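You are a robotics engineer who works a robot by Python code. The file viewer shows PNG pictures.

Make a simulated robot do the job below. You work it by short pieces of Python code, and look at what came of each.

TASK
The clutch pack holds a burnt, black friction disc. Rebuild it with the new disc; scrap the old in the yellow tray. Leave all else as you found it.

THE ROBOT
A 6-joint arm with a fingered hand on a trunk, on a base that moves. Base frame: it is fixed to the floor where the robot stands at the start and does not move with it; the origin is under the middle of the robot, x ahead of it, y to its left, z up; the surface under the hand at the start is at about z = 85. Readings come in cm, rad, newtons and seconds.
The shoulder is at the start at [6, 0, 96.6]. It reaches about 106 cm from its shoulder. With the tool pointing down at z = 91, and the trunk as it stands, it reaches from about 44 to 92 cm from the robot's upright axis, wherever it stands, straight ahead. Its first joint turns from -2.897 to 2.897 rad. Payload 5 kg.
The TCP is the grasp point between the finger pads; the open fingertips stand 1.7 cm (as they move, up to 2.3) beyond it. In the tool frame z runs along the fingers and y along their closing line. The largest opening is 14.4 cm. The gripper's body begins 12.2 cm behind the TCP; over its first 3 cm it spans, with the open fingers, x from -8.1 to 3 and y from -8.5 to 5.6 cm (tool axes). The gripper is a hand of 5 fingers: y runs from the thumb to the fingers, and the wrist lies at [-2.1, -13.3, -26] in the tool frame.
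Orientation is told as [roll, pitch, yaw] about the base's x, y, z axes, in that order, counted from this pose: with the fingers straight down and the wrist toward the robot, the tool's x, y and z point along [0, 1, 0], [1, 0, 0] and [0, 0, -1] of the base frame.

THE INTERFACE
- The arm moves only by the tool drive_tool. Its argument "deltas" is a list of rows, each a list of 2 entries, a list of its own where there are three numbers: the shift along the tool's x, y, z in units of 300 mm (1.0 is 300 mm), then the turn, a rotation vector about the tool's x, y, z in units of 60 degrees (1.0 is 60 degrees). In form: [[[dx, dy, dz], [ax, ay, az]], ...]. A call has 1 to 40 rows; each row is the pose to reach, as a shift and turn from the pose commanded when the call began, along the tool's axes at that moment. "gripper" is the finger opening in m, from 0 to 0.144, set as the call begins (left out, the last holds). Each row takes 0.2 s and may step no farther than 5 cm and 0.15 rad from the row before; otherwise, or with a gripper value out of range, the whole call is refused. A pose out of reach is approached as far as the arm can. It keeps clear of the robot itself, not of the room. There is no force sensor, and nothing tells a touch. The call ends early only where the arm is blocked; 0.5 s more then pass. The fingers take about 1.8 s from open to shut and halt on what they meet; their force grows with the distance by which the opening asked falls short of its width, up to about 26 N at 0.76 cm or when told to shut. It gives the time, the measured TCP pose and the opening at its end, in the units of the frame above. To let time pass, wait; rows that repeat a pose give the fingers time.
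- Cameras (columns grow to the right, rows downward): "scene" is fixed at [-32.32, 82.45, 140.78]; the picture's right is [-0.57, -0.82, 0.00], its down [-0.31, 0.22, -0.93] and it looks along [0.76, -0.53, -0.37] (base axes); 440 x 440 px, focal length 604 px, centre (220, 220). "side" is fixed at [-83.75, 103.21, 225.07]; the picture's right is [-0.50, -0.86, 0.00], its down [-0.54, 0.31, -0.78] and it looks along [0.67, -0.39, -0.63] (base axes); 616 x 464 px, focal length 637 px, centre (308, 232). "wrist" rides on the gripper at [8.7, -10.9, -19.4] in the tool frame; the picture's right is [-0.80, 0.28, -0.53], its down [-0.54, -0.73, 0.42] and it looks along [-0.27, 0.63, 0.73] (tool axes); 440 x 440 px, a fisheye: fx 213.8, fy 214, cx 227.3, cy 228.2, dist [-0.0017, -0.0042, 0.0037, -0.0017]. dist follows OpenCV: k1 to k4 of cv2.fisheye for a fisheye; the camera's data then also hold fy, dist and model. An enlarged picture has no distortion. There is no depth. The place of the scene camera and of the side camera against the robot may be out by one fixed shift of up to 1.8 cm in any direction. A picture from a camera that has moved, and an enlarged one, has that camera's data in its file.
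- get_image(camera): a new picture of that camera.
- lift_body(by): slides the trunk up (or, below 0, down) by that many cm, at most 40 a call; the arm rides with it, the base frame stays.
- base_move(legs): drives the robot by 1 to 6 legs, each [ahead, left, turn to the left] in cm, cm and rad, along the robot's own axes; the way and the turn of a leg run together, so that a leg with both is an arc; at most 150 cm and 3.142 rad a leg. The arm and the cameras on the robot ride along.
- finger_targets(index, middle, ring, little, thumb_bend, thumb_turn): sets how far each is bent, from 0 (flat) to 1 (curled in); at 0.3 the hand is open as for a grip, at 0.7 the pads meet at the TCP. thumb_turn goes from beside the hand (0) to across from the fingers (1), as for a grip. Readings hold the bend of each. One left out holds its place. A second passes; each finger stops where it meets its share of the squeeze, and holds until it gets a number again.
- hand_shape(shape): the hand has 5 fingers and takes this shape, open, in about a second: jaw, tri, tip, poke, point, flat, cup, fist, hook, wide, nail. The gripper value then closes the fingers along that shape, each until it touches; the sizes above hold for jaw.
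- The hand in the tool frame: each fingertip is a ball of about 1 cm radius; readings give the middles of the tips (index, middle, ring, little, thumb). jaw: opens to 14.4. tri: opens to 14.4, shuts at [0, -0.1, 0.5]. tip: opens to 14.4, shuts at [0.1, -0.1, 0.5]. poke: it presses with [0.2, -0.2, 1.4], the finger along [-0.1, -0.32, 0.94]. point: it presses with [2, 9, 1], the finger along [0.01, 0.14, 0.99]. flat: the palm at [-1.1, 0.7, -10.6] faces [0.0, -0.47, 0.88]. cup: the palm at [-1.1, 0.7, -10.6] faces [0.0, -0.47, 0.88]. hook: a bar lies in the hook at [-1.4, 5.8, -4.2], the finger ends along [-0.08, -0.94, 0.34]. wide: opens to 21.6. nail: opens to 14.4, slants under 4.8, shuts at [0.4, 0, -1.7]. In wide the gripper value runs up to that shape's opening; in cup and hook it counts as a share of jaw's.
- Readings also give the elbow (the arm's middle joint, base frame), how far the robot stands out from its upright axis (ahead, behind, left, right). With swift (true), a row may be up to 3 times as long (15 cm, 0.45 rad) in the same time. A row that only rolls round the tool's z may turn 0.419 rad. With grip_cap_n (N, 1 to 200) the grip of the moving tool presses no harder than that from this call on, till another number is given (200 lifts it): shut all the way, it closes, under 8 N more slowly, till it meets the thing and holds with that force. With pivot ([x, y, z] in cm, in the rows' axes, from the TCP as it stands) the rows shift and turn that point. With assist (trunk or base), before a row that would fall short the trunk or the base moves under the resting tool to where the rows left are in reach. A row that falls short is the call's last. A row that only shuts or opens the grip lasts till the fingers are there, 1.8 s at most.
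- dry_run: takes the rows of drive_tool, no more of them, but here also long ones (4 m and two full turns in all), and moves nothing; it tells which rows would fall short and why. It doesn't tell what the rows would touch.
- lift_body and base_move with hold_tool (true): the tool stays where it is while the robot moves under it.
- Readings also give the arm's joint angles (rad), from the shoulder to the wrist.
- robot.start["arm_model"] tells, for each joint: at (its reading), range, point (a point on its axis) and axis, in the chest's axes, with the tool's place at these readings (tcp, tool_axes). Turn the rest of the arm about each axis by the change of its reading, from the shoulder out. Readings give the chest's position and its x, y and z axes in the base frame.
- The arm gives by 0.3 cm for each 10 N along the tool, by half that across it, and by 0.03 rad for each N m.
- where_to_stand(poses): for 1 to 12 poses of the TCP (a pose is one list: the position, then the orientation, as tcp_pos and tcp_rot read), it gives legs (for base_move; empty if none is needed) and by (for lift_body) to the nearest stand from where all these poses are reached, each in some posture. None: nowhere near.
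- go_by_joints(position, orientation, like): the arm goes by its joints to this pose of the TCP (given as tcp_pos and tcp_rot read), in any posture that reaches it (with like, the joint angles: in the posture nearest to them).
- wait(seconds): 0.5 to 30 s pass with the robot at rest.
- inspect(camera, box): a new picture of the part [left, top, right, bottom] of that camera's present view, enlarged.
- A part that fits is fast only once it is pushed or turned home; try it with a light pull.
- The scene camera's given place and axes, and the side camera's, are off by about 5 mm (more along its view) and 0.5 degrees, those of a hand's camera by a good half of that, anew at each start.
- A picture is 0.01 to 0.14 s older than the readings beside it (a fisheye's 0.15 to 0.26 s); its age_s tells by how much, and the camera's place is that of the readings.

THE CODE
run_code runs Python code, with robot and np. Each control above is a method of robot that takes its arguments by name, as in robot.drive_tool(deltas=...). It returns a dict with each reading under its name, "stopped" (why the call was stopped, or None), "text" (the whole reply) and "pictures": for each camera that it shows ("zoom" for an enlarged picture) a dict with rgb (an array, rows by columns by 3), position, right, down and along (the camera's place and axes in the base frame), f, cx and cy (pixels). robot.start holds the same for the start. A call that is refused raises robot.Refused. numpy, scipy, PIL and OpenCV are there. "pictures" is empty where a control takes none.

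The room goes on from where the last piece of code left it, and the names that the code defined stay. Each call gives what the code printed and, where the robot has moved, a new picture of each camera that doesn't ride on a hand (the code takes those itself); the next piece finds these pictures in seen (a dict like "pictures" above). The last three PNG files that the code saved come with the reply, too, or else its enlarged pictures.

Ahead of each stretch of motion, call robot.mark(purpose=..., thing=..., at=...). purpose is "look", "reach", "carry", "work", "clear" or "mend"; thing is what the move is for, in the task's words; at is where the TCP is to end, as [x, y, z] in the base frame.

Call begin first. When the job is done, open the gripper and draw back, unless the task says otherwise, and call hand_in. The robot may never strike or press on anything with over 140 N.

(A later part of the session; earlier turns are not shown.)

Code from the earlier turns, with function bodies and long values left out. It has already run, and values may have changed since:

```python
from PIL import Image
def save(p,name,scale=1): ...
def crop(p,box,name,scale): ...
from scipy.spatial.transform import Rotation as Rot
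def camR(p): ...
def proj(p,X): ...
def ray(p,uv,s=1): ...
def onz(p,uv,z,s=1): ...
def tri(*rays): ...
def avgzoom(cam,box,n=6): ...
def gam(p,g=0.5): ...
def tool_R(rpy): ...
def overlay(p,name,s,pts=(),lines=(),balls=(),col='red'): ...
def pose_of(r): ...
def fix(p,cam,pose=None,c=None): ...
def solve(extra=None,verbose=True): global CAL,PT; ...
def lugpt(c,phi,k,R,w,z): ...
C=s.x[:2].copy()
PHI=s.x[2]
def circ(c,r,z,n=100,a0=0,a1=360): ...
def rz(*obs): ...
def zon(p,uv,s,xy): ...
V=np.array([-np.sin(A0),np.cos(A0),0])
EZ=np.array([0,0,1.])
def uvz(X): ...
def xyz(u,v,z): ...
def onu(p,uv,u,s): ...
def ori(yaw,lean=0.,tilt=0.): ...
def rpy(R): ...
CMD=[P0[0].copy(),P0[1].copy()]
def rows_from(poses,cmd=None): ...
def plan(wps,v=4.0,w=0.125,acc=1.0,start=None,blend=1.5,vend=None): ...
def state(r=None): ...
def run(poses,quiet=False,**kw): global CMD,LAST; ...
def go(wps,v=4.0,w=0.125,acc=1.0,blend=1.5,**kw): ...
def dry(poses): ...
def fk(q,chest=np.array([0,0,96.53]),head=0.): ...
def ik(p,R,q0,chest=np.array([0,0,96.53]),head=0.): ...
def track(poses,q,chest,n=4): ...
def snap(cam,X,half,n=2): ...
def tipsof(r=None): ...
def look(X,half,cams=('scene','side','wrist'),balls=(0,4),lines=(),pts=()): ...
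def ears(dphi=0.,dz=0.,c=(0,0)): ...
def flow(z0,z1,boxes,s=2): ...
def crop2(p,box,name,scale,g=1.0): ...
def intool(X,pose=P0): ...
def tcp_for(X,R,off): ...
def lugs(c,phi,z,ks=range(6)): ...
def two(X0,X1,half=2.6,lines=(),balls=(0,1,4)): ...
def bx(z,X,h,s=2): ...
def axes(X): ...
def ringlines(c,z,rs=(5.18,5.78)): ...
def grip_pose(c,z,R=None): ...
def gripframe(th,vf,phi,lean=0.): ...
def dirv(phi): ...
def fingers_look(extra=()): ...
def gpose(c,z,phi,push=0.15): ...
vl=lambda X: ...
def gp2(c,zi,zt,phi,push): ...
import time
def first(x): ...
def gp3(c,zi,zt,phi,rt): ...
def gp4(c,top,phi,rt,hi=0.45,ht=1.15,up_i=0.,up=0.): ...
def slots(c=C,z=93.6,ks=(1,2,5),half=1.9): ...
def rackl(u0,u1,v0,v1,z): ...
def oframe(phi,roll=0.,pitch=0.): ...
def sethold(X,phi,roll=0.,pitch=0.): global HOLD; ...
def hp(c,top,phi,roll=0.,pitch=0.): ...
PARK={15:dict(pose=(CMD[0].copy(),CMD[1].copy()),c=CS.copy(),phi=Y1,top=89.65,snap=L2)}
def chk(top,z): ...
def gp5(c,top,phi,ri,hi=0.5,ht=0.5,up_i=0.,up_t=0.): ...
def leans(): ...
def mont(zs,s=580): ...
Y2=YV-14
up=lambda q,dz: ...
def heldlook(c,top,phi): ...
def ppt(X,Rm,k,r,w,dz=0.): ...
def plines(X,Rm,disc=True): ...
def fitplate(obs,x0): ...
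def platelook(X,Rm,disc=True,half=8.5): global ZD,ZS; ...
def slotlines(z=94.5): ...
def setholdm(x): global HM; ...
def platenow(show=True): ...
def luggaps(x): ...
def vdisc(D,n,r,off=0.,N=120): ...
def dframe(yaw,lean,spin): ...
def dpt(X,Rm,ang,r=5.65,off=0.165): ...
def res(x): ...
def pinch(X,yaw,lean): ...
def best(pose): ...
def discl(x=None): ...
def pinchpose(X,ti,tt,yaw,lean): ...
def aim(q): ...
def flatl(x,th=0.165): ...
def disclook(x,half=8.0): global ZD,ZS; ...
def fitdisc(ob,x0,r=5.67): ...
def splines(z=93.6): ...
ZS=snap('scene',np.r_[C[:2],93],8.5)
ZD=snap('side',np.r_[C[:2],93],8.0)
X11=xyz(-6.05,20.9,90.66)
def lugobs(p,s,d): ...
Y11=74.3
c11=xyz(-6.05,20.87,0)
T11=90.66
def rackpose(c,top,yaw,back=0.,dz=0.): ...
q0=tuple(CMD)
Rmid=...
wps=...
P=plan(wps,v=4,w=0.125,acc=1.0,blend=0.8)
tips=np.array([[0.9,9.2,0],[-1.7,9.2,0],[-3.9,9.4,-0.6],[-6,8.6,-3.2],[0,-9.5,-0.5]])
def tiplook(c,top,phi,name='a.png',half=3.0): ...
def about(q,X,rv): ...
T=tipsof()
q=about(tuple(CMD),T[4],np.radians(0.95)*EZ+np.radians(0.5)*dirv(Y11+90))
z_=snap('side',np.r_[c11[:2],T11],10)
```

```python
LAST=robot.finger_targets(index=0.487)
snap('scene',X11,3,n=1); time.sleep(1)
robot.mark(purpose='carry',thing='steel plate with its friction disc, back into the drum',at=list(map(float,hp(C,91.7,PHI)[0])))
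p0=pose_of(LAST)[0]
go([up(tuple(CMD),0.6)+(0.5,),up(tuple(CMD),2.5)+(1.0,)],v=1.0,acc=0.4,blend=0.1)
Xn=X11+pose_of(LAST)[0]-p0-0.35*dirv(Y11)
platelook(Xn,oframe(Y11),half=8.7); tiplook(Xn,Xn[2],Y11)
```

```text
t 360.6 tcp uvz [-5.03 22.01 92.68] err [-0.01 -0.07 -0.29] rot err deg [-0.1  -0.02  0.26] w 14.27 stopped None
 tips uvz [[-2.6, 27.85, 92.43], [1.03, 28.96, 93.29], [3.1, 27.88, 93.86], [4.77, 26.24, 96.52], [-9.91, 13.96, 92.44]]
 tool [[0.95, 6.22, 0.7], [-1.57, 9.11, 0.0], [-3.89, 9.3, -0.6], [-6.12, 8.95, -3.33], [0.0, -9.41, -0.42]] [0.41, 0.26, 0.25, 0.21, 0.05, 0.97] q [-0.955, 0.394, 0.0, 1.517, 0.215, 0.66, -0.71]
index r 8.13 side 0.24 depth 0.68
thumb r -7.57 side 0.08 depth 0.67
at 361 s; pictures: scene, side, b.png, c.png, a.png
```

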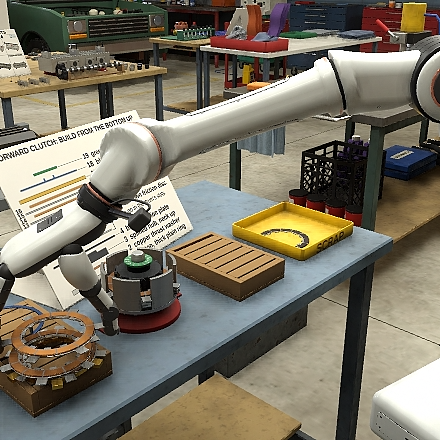

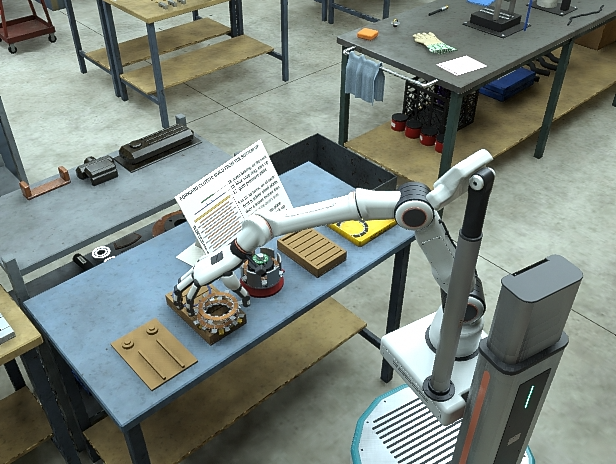

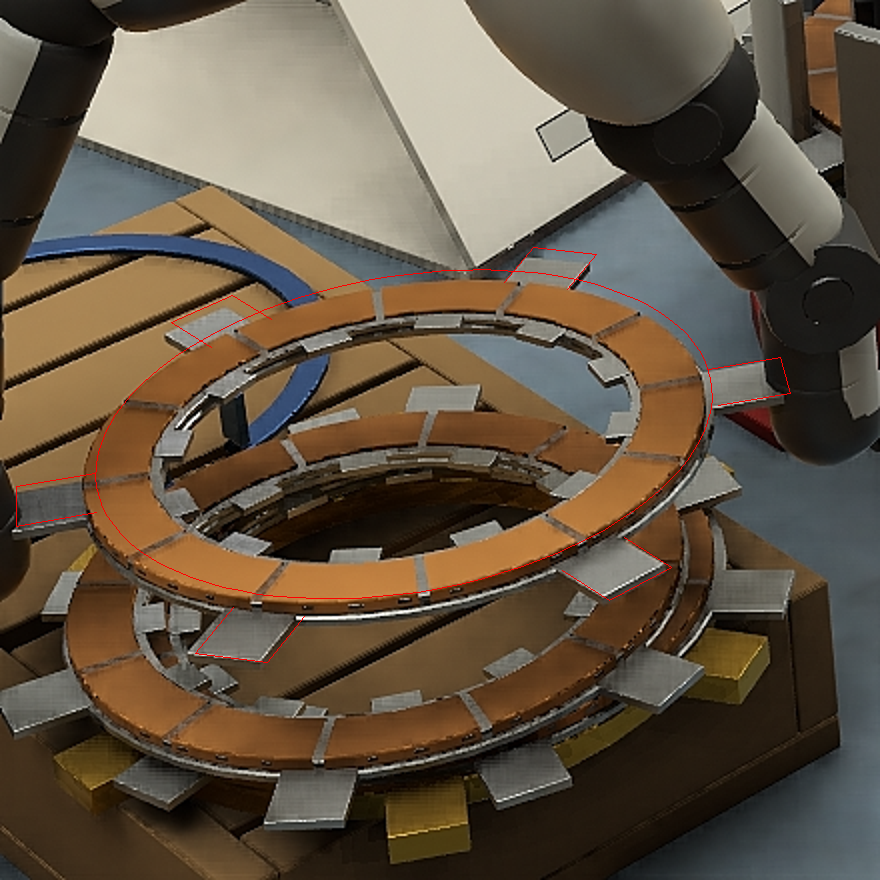

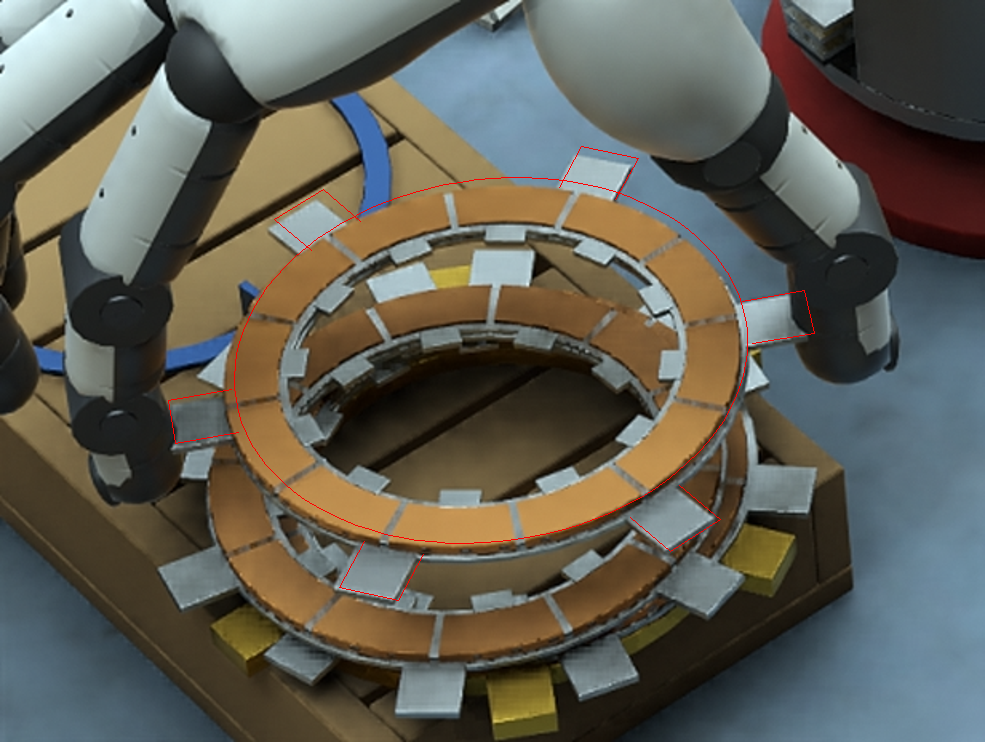

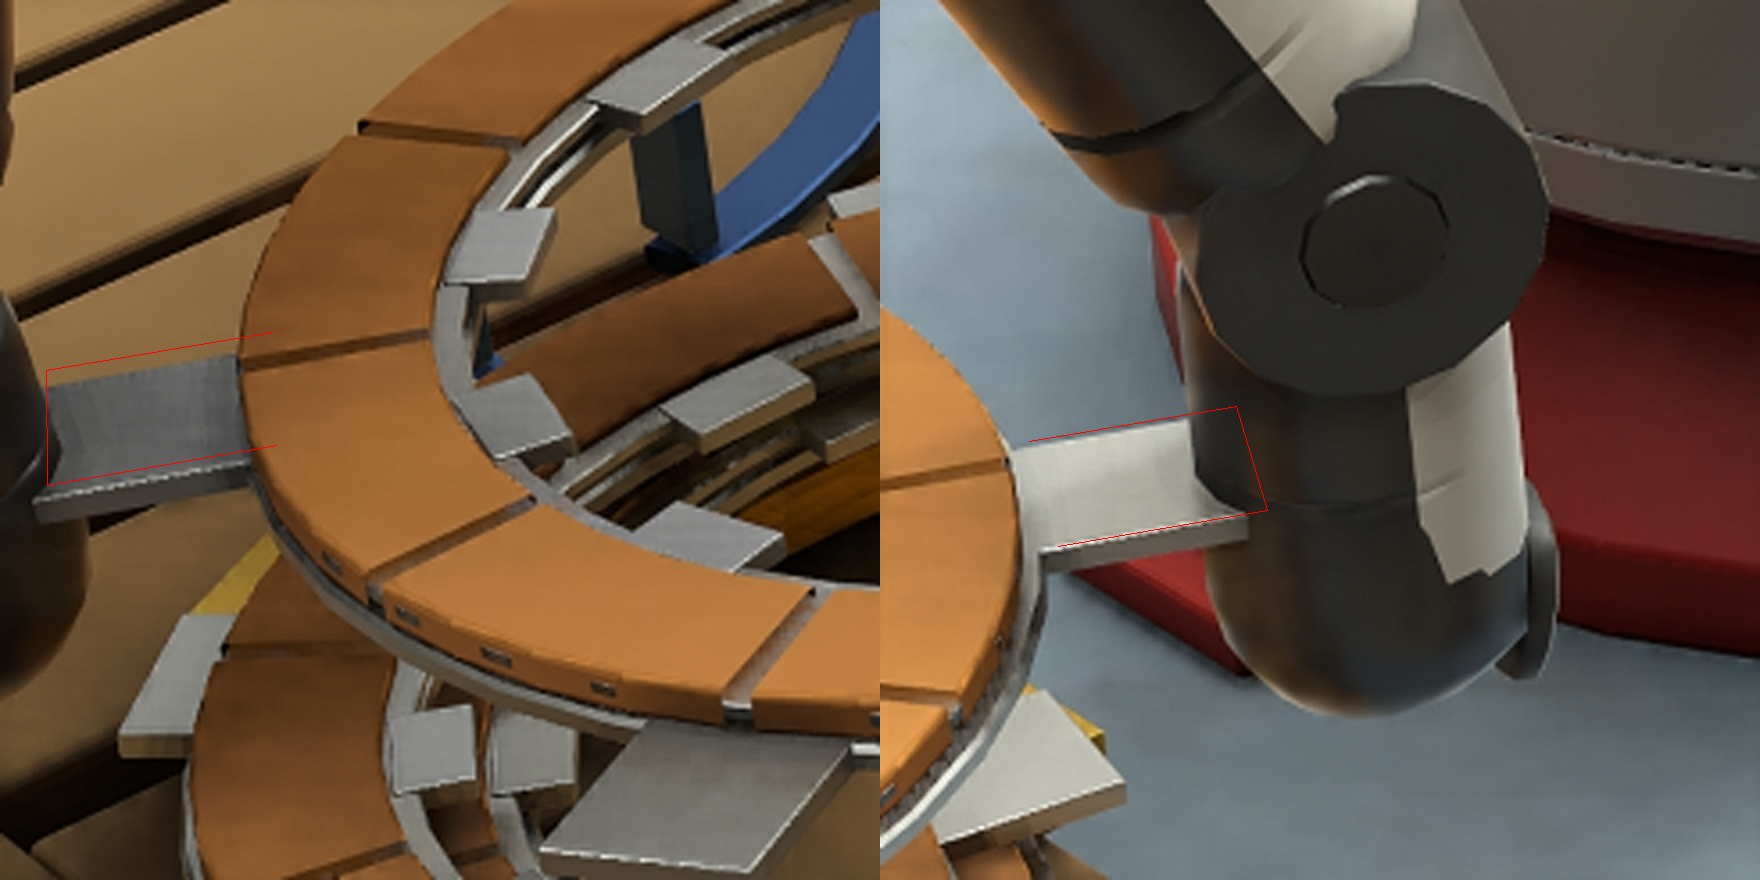

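```python
obs=lugobs(ZS,2,{0:[None,(13,529)],1:[(189,652),(260,659)],2:[(604,596),(667,563)],4:[(589,260),(527,255)],5:[(225,306),(165,335)]})
obs+=lugobs(ZD,1.6,{0:[None,(173,446)],1:[(336,588),(395,599)],2:[(666,549),(714,518)],4:[(634,167),(577,155)],5:[(316,199),(268,229)]})
x=fitplate(obs,np.r_[Xn,Y11,0,0])
setholdm(x); HOLD=HM; print(HM[0])
cn=x[:3]
wps=[hp(cn+0.5*(-V),97.0,Y11-2)+(2.5,),hp(xyz(-4.5,15.5,0),99.6,66),hp(xyz(-0.6,2.0,0),99.6,46),hp(C,98.0,PHI)+(2.0,),hp(C,96.0,PHI)+(1.5,)]
go(wps,v=3.5,w=0.11,acc=0.7,blend=0.9)
x=platenow(); platelook(x[:3],oframe(*x[3:]))
```

```text
fit uvz [-6.28 20.73 93.12] phi,roll,pitch [74.57  1.39 -0.12] res [-3.1  1.6  0.1 -0.7  1.4  0.5  0.3 -0.6 -0.8 -0.3  0.8  2.4 -0.2  1.4  0.9 -0.3  0.3 -2.6 -2.3  2.5 -0.8 -1.  -0.5  0.2  1.   0.4  2.1 -0.4 -1.3 -1.8 -0.5
 -0.7  1.9  0.   1.3 -0.8]
[ 0.41 -1.71 -0.56]
t 363.7 tcp uvz [ 1.59  0.3  95.89] err [ 0.16  0.12 -0.32] rot err deg [-0.25 -0.16  0.16] w 14.27 stopped None
 tips uvz [[6.74, 3.97, 95.64], [10.4, 3.0, 96.56], [11.58, 1.0, 97.17], [12.09, -1.24, 99.88], [-6.82, -3.95, 95.62]]
 tool [[0.95, 6.22, 0.7], [-1.57, 9.11, 0.0], [-3.89, 9.3, -0.6], [-6.12, 8.95, -3.33], [0.0, -9.41, -0.42]] [0.41, 0.26, 0.25, 0.21, 0.05, 0.97] q [-0.707, 0.11, 0.0, 1.812, -0.178, 0.578, -0.108]
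plate by readings [-0.16 -0.12 96.32] [42.57  0.3  -0.01]
at 364 s; pictures: scene, side, b.png, c.png
```

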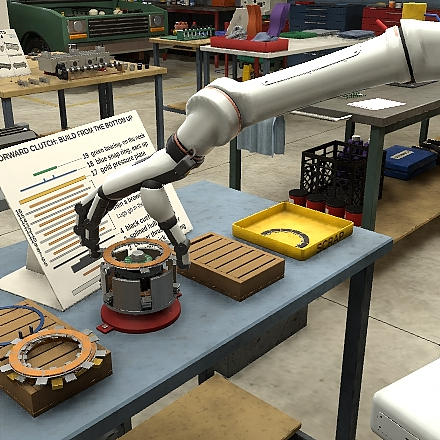

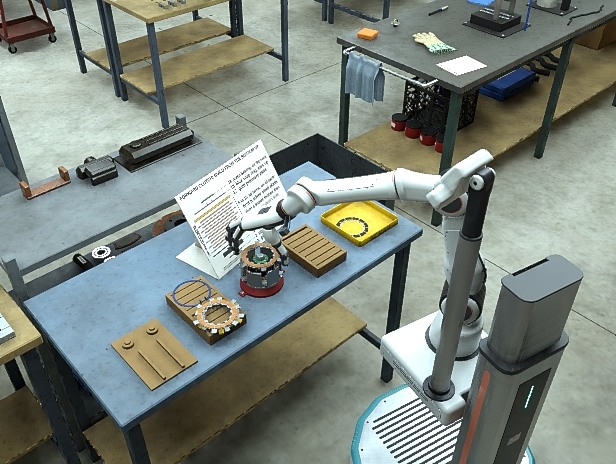

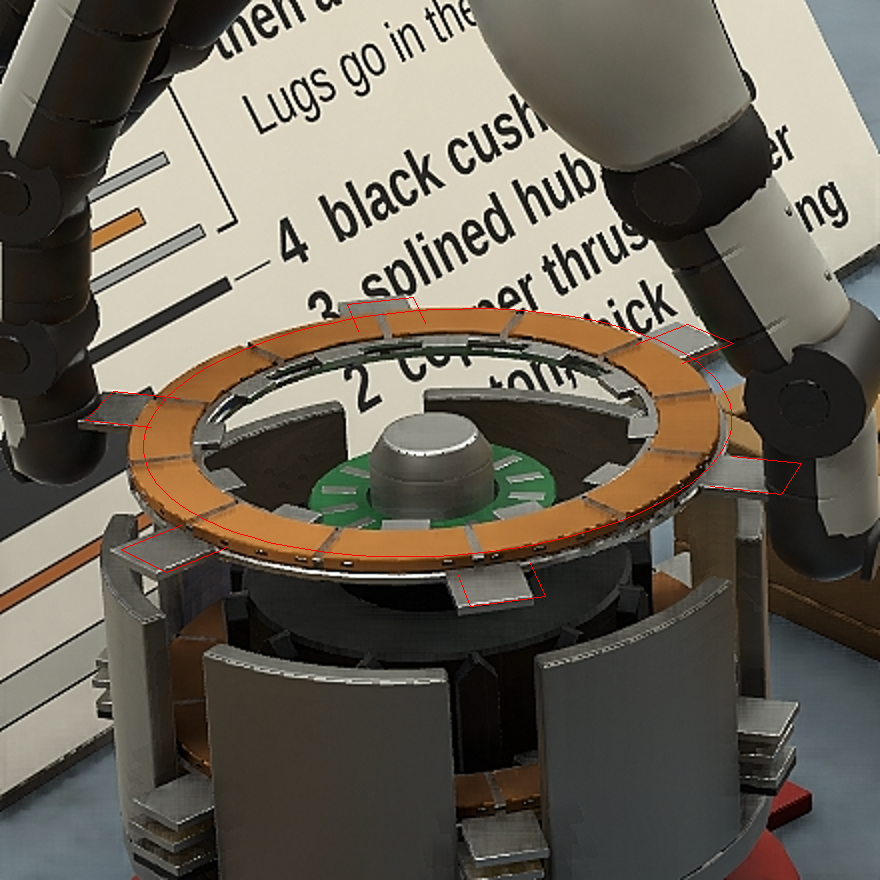

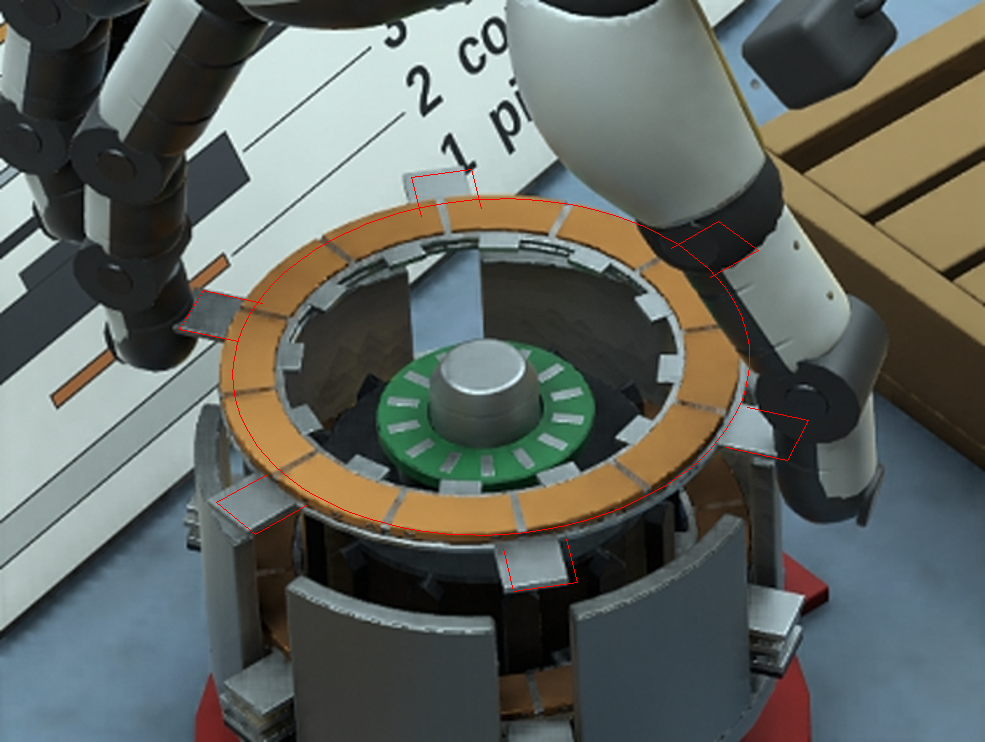

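```python
obs=lugobs(ZS,2,{1:[(111,546),(158,569)],2:[(458,607),(534,599)],4:[(721,341),(678,323)],5:[(405,297),(338,304)]})
obs+=lugobs(ZD,1.6,{1:[(209,501),(247,531)],2:[(503,588),(568,581)],5:[(463,168),(403,175)]})
x=fitplate(obs,x); luggaps(x)
ob=[(ZS,2,a,uv) for a,uv in {0:(150,399),30:(130,461),60:(189,520),90:(319,554),120:(479,552),150:(622,511),180:(711,452),210:(711,392),240:(638,341),270:(519,313),300:(380,316),330:(248,345)}.items()]
ob+=[(ZD,1.6,a,uv) for a,uv in {0:(240,309),30:(223,394),60:(274,474),90:(386,525),120:(520,529),150:(644,487),180:(722,409),270:(569,204),300:(442,199),330:(322,237)}.items()]
f=fitdisc(ob,x,5.62)
L=plines(x[:3],oframe(*x[3:]),False)+flatl(f)+splines(); overlay(ZS,'b.png',2,lines=L)
```

```text
fit uvz [ 0.06 -0.04 96.29] phi,roll,pitch [42.56  0.29  0.22] res [-0.3  1.8 -2.1  1.8  1.6 -1.   0.  -2.5  2.3  2.2 -0.4  1.  -0.8 -1.2 -0.  -0.9 -1.6 -1.2 -0.3  0.4  1.5  1.3 -0.  -0.5  0.2 -1.   0.  -0.2]
lug: tangential offset, top z [(0, -0.09, 96.32), (1, -0.08, 96.33), (2, -0.02, 96.31), (3, 0.05, 96.27), (4, 0.05, 96.25), (5, -0.02, 96.28)]
disc [ 0.15 -0.02 96.43] [42.58  0.2  -0.14] rms 2.38
at 364 s; pictures: b.png
```

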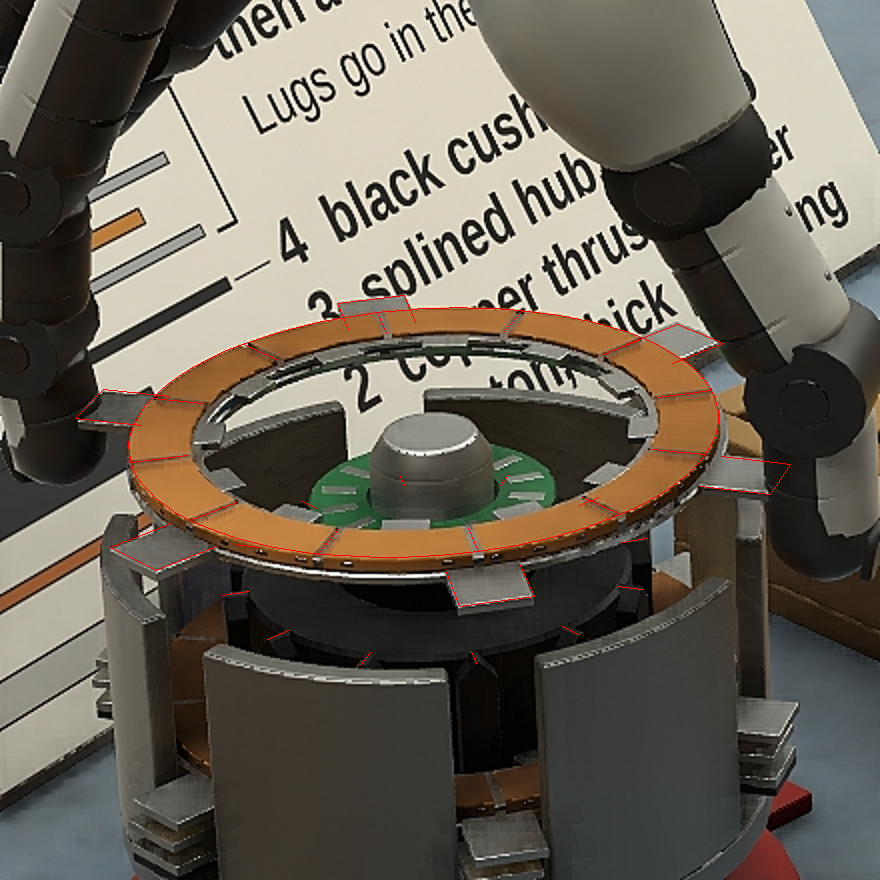

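```python
setholdm(x); HOLD=HM; DOFF=f[:2]-x[:2]
CC=xyz(0.03,0.07,0)
go([hp(CC,94.6,PHI+0.1,-0.2,0)],v=0.9,acc=0.5)
x=platenow(); luggaps(x); platelook(x[:3],oframe(*x[3:]),disc=False); slots(z=94.6,half=1.6).save('a.png')
```

```text
t 364.7 tcp uvz [ 1.46  0.35 94.42] err [ 0.09  0.07 -0.22] rot err deg [-0.53 -0.06  0.28] w 14.27 stopped None
 tips uvz [[6.62, 4.02, 94.17], [10.28, 3.05, 95.09], [11.46, 1.04, 95.7], [11.97, -1.19, 98.41], [-6.94, -3.9, 94.15]]
 tool [[0.95, 6.22, 0.7], [-1.57, 9.11, 0.0], [-3.89, 9.3, -0.6], [-6.12, 8.95, -3.33], [0.0, -9.41, -0.42]] [0.41, 0.26, 0.25, 0.21, 0.05, 0.97] q [-0.71, 0.119, 0.0, 1.836, -0.175, 0.541, -0.091]
plate by readings [-0.06  0.01 94.82] [42.56  0.29  0.22]
lug: tangential offset, top z [(0, 0.02, 94.85), (1, 0.04, 94.86), (2, 0.0, 94.84), (3, -0.05, 94.8), (4, -0.08, 94.78), (5, -0.04, 94.81)]
at 365 s; pictures: scene, side, b.png, c.png, a.png
```

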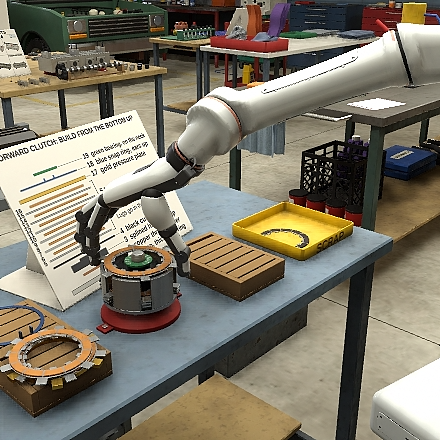

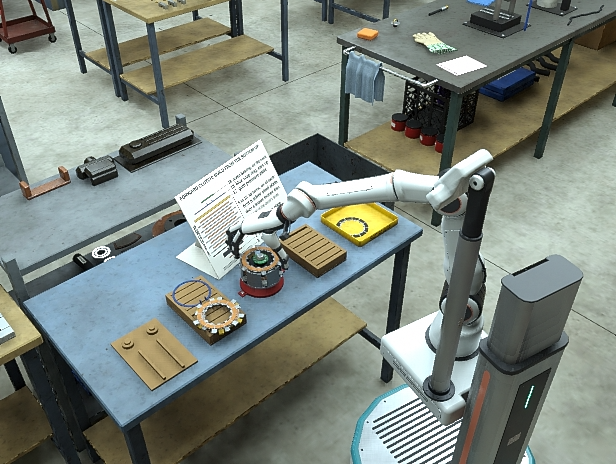

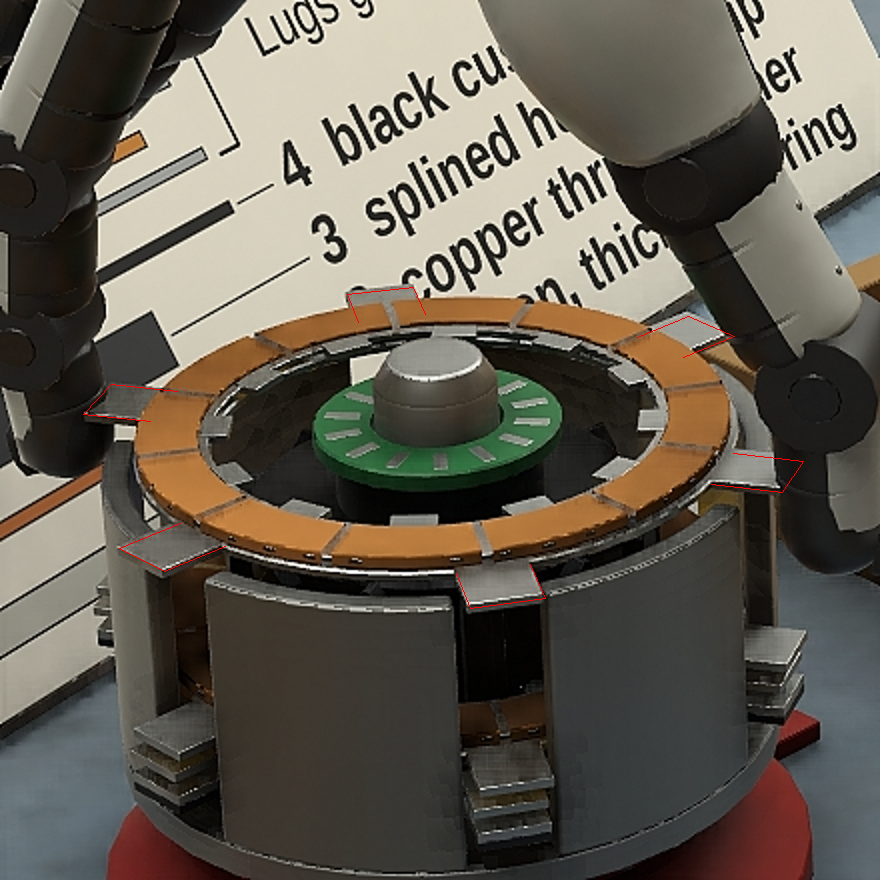

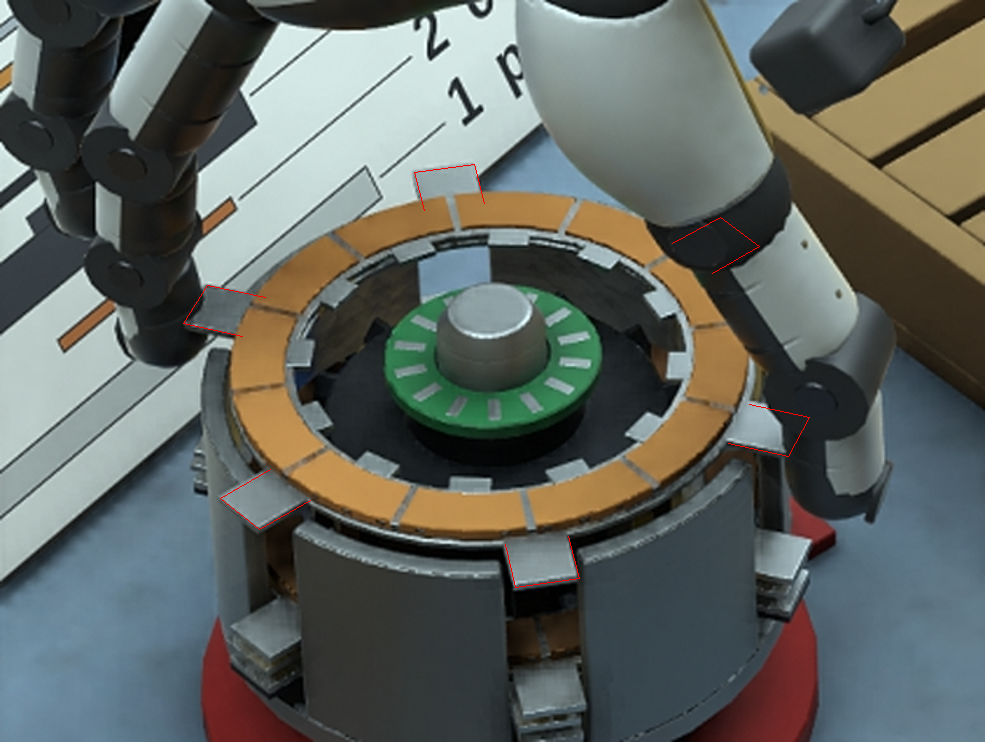

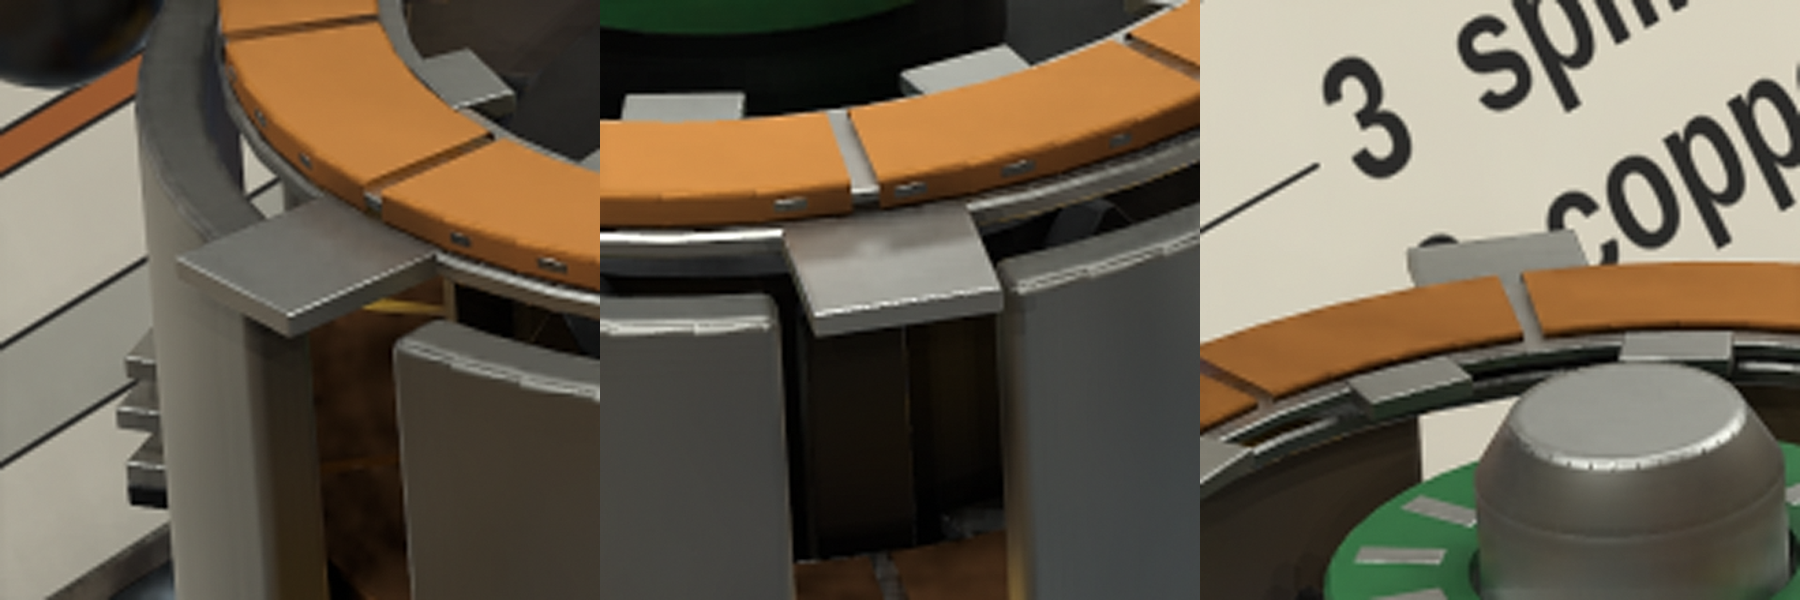

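```python
CC=xyz(0.05,0.07,0)
go([hp(CC,92.5,PHI+0.1,-0.2,0.3)],v=0.5,acc=0.4)
x=platenow(); luggaps(x); platelook(x[:3],oframe(*x[3:]),disc=False); slots(z=92.6,half=1.9).save('a.png')
```

```text
t 366.3 tcp uvz [ 1.56  0.48 92.31] err [ 0.02 -0.07 -0.21] rot err deg [-0.31 -0.21  0.23] w 14.27 stopped None
 tips uvz [[6.71, 4.16, 92.07], [10.37, 3.19, 92.99], [11.55, 1.19, 93.61], [12.06, -1.04, 96.32], [-6.84, -3.77, 92.03]]
 tool [[0.95, 6.22, 0.7], [-1.57, 9.11, 0.0], [-3.89, 9.3, -0.6], [-6.12, 8.95, -3.33], [0.0, -9.41, -0.42]] [0.41, 0.26, 0.25, 0.21, 0.05, 0.97] q [-0.71, 0.138, 0.0, 1.869, -0.162, 0.48, -0.07]
plate by readings [ 0.03  0.14 92.71] [42.61  0.17  0.27]
lug: tangential offset, top z [(0, 0.09, 92.74), (1, -0.05, 92.74), (2, -0.15, 92.71), (3, -0.12, 92.68), (4, 0.02, 92.68), (5, 0.12, 92.71)]
at 366 s; pictures: scene, side, b.png, c.png, a.png
```

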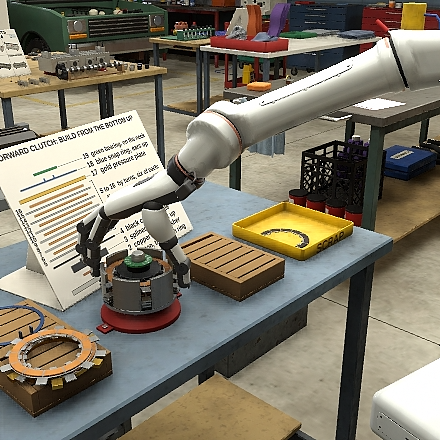

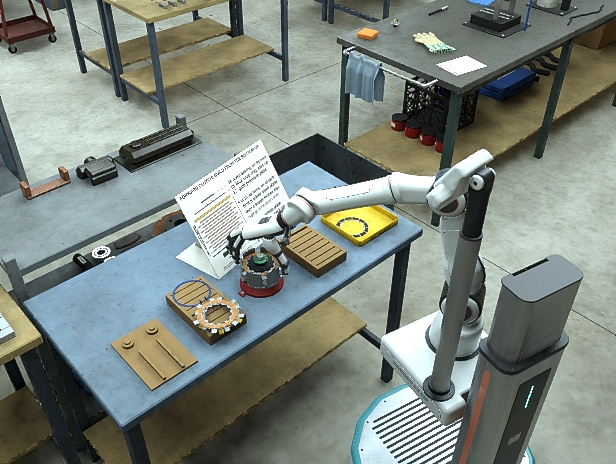

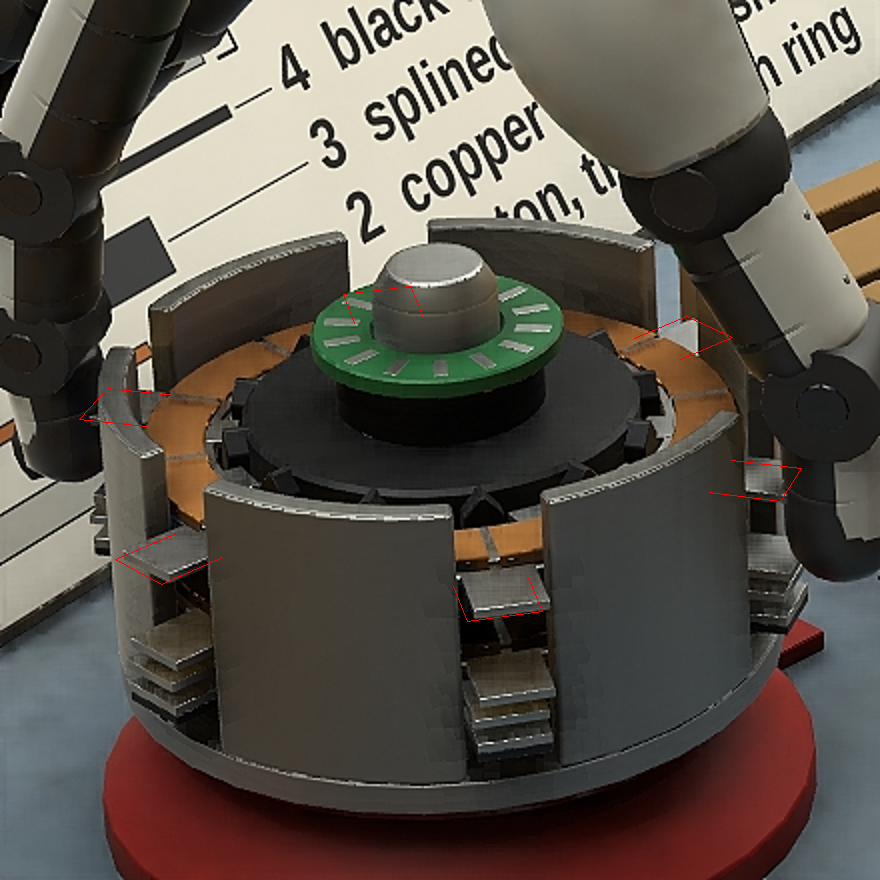

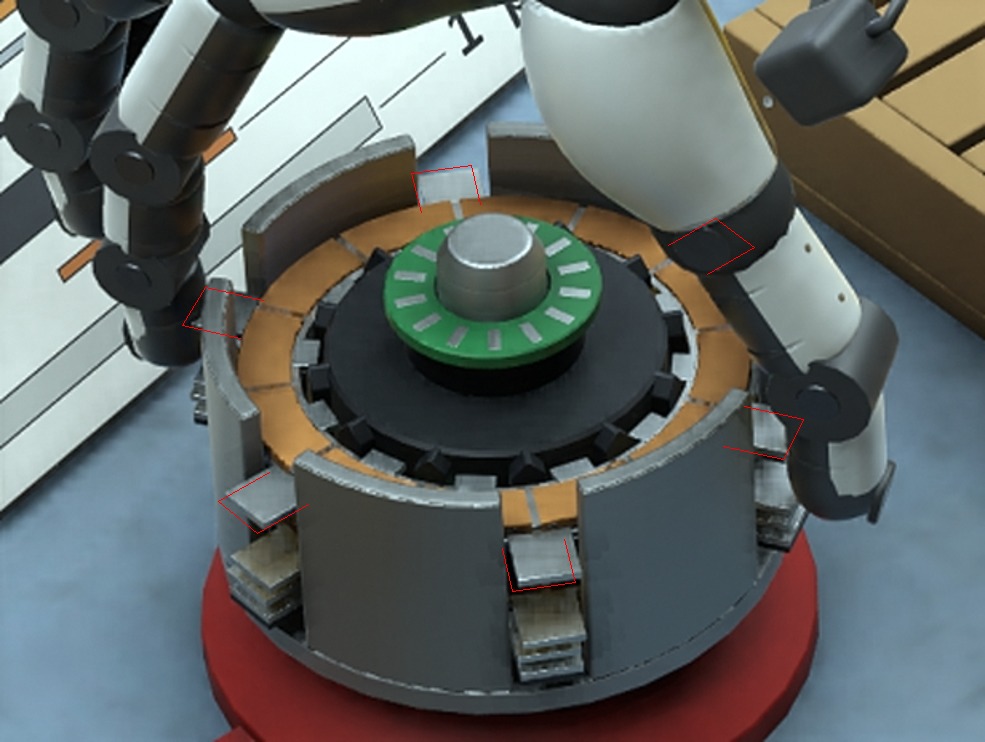

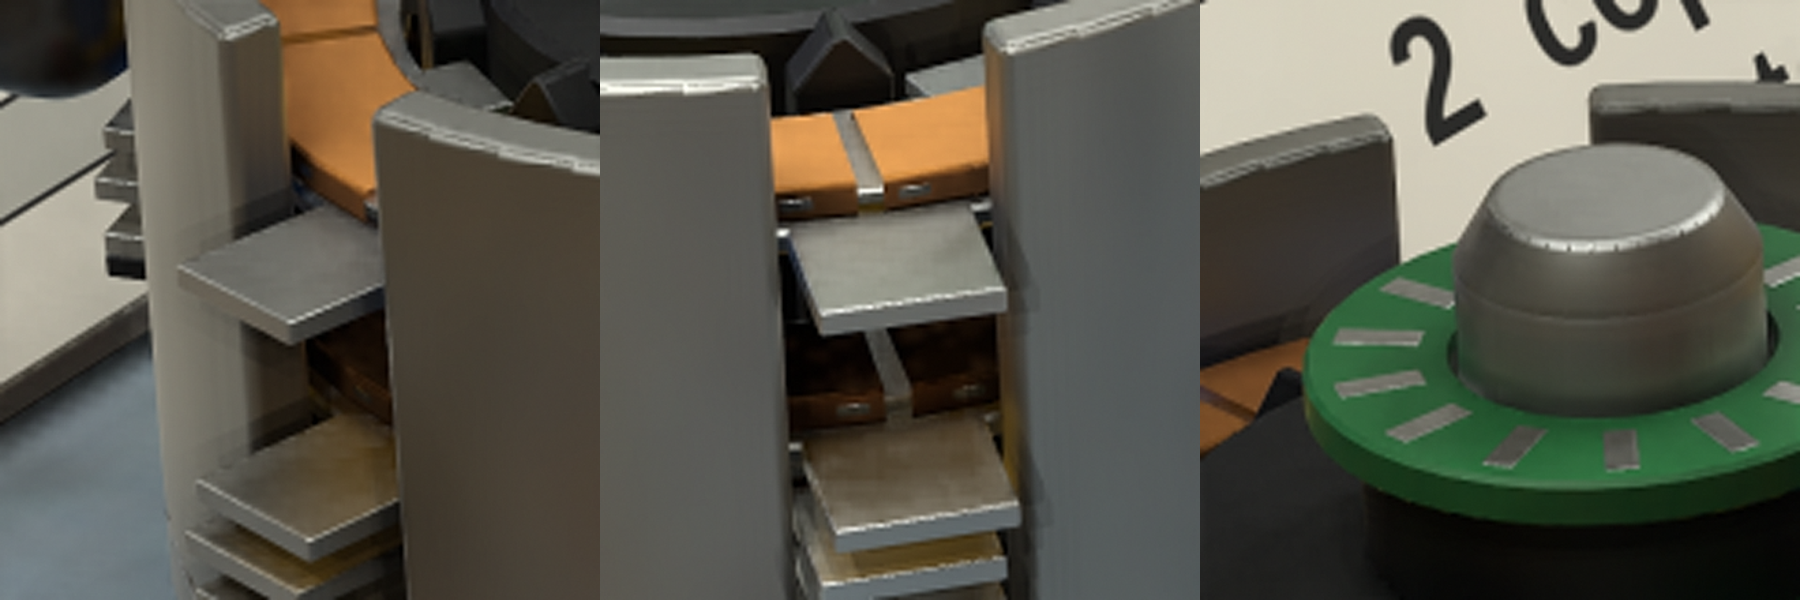

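```python
X13=xyz(-6.07,21.5,90.15)
platelook(X13,oframe(Y2),half=8.7); save(ZS,'a.png',2)
print(PARK[13],PARK[15])
```

```text
. ],
        [138.5, 120. ,  81.5],
        ...,
        [ 86. ,  78.5,  53.5],
        [ 85.5,  78.5,  53.5],
        [ 85. ,  78. ,  53.5]],

       [[140.5, 121.5,  83. ],
        [139.5, 120. ,  82.5],
        [138.5, 120. ,  82. ],
        ...,
        [ 85. ,  77. ,  53.5],
        [ 85. ,  77. ,  53.5],
        [ 84. ,  76. ,  53. ]]], shape=(464, 616, 3)), 'raw': {'position': array([-83.75, 103.21, 225.07]), 'right': array([-0.5 , -0.86,  0.  ]), 'down': array([-0.54,  0.31, -0.78]), 'along': array([ 0.67, -0.39, -0.63]), 'f': 4286.4, 'cx': 916.6, 'cy': -329.5, 'age_s': 0.078, 'rgb': array([[[131, 168, 190],
        [128, 165, 188],
        [129, 166, 190],
        ...,
        [212, 237, 246],
        [227, 252, 255],
        [216, 240, 249]],

       [[130, 166, 189],
        [128, 165, 189],
        [130, 166, 190],
        ...,
        [177, 197, 205],
        [129, 148, 156],
        [ 68,  85,  93]],

       [[130, 166, 191],
        [129, 165, 189],
        [129, 165, 189],
        ...,
        [ 80,  95, 101],
        [ 65,  78,  84],
        [ 47,  59,  66]],

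       ...,

       [[139, 121,  80],
        [137, 119,  79],
        [137, 119,  80],
        ...,
        [ 86,  79,  54],
        [ 85,  78,  53],
        [ 85,  79,  54]],

       [[142, 123,  84],
        [140, 122,  82],
        [139, 120,  82],
        ...,
        [ 86,  79,  54],
        [ 86,  79,  54],
        [ 85,  78,  54]],

       [[141, 122,  83],
        [140, 120,  83],
        [139, 120,  82],
        ...,
        [ 85,  77,  54],
        [ 85,  77,  54],
        [ 84,  76,  53]]], shape=(464, 616, 3), dtype=uint8), 'rgbf': array([[[130.5, 167.5, 189.5],
        [128. , 165. , 188. ],
        [128.5, 166. , 189.5],
        ...,
        [211.5, 236.5, 245.5],
        [226.5, 251.5, 255. ],
        [216. , 239.5, 248.5]],

       [[130. , 165.5, 189. ],
        [128. , 164.5, 188.5],
        [129.5, 166. , 190. ],
        ...,
        [177. , 197. , 205. ],
        [129. , 148. , 156. ],
        [ 67.5,  85. ,  92.5]],

       [[130. , 166. , 190.5],
        [129. , 164.5, 189. ],
        [128.5, 164.5, 189. ],
        ...,
        [ 80. ,  94.5, 101. ],
        [ 64.5,  78. ,  84. ],
        [ 47. ,  59. ,  65.5]],

       ...,

       [[139. , 120.5,  80. ],
        [136.5, 118.5,  79. ],
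        [137. , 119. ,  80. ],
        ...,
        [ 86. ,  79. ,  53.5],
        [ 84.5,  78. ,  53. ],
        [ 85. ,  79. ,  53.5]],

       [[141.5, 122.5,  83.5],
        [140. , 121.5,  82. ],
        [138.5, 120. ,  81.5],
        ...,
        [ 86. ,  78.5,  53.5],
        [ 85.5,  78.5,  53.5],
        [ 85. ,  78. ,  53.5]],

       [[140.5, 121.5,  83. ],
        [139.5, 120. ,  82.5],
        [138.5, 120. ,  82. ],
        ...,
        [ 85. ,  77. ,  53.5],
        [ 85. ,  77. ,  53.5],
        [ 84. ,  76. ,  53. ]]], shape=(464, 616, 3))}, 'pose': None, 'cam': 'side', 's': 1.6}], 'after': {'position': array([-32.76,  82.52, 140.51]), 'right': array([-0.57, -0.83,  0.  ]), 'down': array([-0.32,  0.21, -0.92]), 'along': array([ 0.76, -0.52, -0.38]), 'f': 1999.7, 'cx': 727.8, 'cy': -228.3, 'age_s': 0.066, 'rgb': array([[[ 99,  95,  83],
        [ 99,  96,  84],
        [ 94,  91,  79],
        ...,
        [ 51,  52,  46],
        [ 52,  52,  46],
        [ 53,  52,  47]],

       [[109, 106,  96],
        [103, 101,  90],
        [101,  99,  88],
        ...,
        [ 51,  50,  44],
        [ 51,  50,  44],
        [ 52,  51,  45]],

       [[  0,   0,   0],
        [ 89,  90,  84],
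        [ 89,  89,  82],
        ...,
        [ 53,  52,  45],
        [ 53,  52,  46],
        [ 52,  52,  46]],

       ...,

       [[105, 117, 122],
        [109, 122, 127],
        [108, 121, 126],
        ...,
        [141, 134, 113],
        [141, 134, 113],
        [142, 135, 114]],

       [[104, 117, 122],
        [106, 119, 124],
        [107, 120, 124],
        ...,
        [140, 132, 112],
        [141, 134, 113],
        [140, 133, 112]],

       [[105, 117, 122],
        [102, 115, 120],
        [108, 120, 125],
        ...,
        [139, 131, 111],
        [139, 132, 111],
        [139, 132, 110]]], shape=(440, 440, 3), dtype=uint8), 'rgbf': array([[[ 98.5,  95. ,  83. ],
        [ 98.5,  96. ,  83.5],
        [ 93.5,  91. ,  79. ],
        ...,
        [ 51. ,  51.5,  45.5],
        [ 52. ,  52. ,  46. ],
        [ 53. ,  52. ,  47. ]],

       [[108.5, 106. ,  95.5],
        [103. , 101. ,  89.5],
        [101. ,  99. ,  88. ],
        ...,
        [ 50.5,  50. ,  44. ],
        [ 50.5,  50. ,  44. ],
        [ 51.5,  51. ,  45. ]],

       [[  0. ,   0. ,   0. ],
        [ 88.5,  90. ,  83.5],
        [ 88.5,  89. ,  82. ],
        ...,
        [ 52.5,  51.5,  45. ],
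        [ 52.5,  51.5,  45.5],
        [ 51.5,  51.5,  45.5]],

       ...,

       [[105. , 116.5, 122. ],
        [108.5, 121.5, 126.5],
        [108. , 120.5, 125.5],
        ...,
        [140.5, 134. , 113. ],
        [140.5, 134. , 112.5],
        [141.5, 134.5, 113.5]],

       [[104. , 116.5, 121.5],
        [106. , 119. , 123.5],
        [107. , 119.5, 124. ],
        ...,
        [139.5, 132. , 111.5],
        [140.5, 133.5, 112.5],
        [140. , 133. , 111.5]],

       [[105. , 117. , 121.5],
        [102. , 114.5, 119.5],
        [108. , 120. , 125. ],
        ...,
        [138.5, 130.5, 111. ],
        [139. , 131.5, 111. ],
        [139. , 131.5, 110. ]]], shape=(440, 440, 3)), 'raw': {'position': array([-32.32,  82.45, 140.78]), 'right': array([-0.57, -0.82,  0.  ]), 'down': array([-0.31,  0.22, -0.93]), 'along': array([ 0.76, -0.53, -0.37]), 'f': 1999.7, 'cx': 727.8, 'cy': -228.3, 'age_s': 0.066, 'rgb': array([[[ 99,  95,  83],
        [ 99,  96,  84],
        [ 94,  91,  79],
        ...,
        [ 51,  52,  46],
        [ 52,  52,  46],
        [ 53,  52,  47]],

       [[109, 106,  96],
        [103, 101,  90],
        [101,  99,  88],
        ...,
        [ 51,  50,  44],
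        [ 51,  50,  44],
        [ 52,  51,  45]],

       [[  0,   0,   0],
        [ 89,  90,  84],
        [ 89,  89,  82],
        ...,
        [ 53,  52,  45],
        [ 53,  52,  46],
        [ 52,  52,  46]],

       ...,

       [[105, 117, 122],
        [109, 122, 127],
        [108, 121, 126],
        ...,
        [141, 134, 113],
        [141, 134, 113],
        [142, 135, 114]],

       [[104, 117, 122],
        [106, 119, 124],
        [107, 120, 124],
        ...,
        [140, 132, 112],
        [141, 134, 113],
        [140, 133, 112]],

       [[105, 117, 122],
        [102, 115, 120],
        [108, 120, 125],
        ...,
        [139, 131, 111],
        [139, 132, 111],
        [139, 132, 110]]], shape=(440, 440, 3), dtype=uint8), 'rgbf': array([[[ 98.5,  95. ,  83. ],
        [ 98.5,  96. ,  83.5],
        [ 93.5,  91. ,  79. ],
        ...,
        [ 51. ,  51.5,  45.5],
        [ 52. ,  52. ,  46. ],
        [ 53. ,  52. ,  47. ]],

       [[108.5, 106. ,  95.5],
        [103. , 101. ,  89.5],
        [101. ,  99. ,  88. ],
        ...,
        [ 50.5,  50. ,  44. ],
        [ 50.5,  50. ,  44. ],
        [ 51.5,  51. ,  45. ]],

       [[  0. ,   0. ,   0. ],
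        [ 88.5,  90. ,  83.5],
        [ 88.5,  89. ,  82. ],
        ...,
        [ 52.5,  51.5,  45. ],
        [ 52.5,  51.5,  45.5],
        [ 51.5,  51.5,  45.5]],

       ...,

       [[105. , 116.5, 122. ],
        [108.5, 121.5, 126.5],
        [108. , 120.5, 125.5],
        ...,
        [140.5, 134. , 113. ],
        [140.5, 134. , 112.5],
        [141.5, 134.5, 113.5]],

       [[104. , 116.5, 121.5],
        [106. , 119. , 123.5],
        [107. , 119.5, 124. ],
        ...,
        [139.5, 132. , 111.5],
        [140.5, 133.5, 112.5],
        [140. , 133. , 111.5]],

       [[105. , 117. , 121.5],
        [102. , 114.5, 119.5],
        [108. , 120. , 125. ],
        ...,
        [138.5, 130.5, 111. ],
        [139. , 131.5, 111. ],
        [139. , 131.5, 110. ]]], shape=(440, 440, 3))}, 'pose': None, 'cam': 'scene'}}
at 366 s; pictures: b.png, c.png, a.png
```

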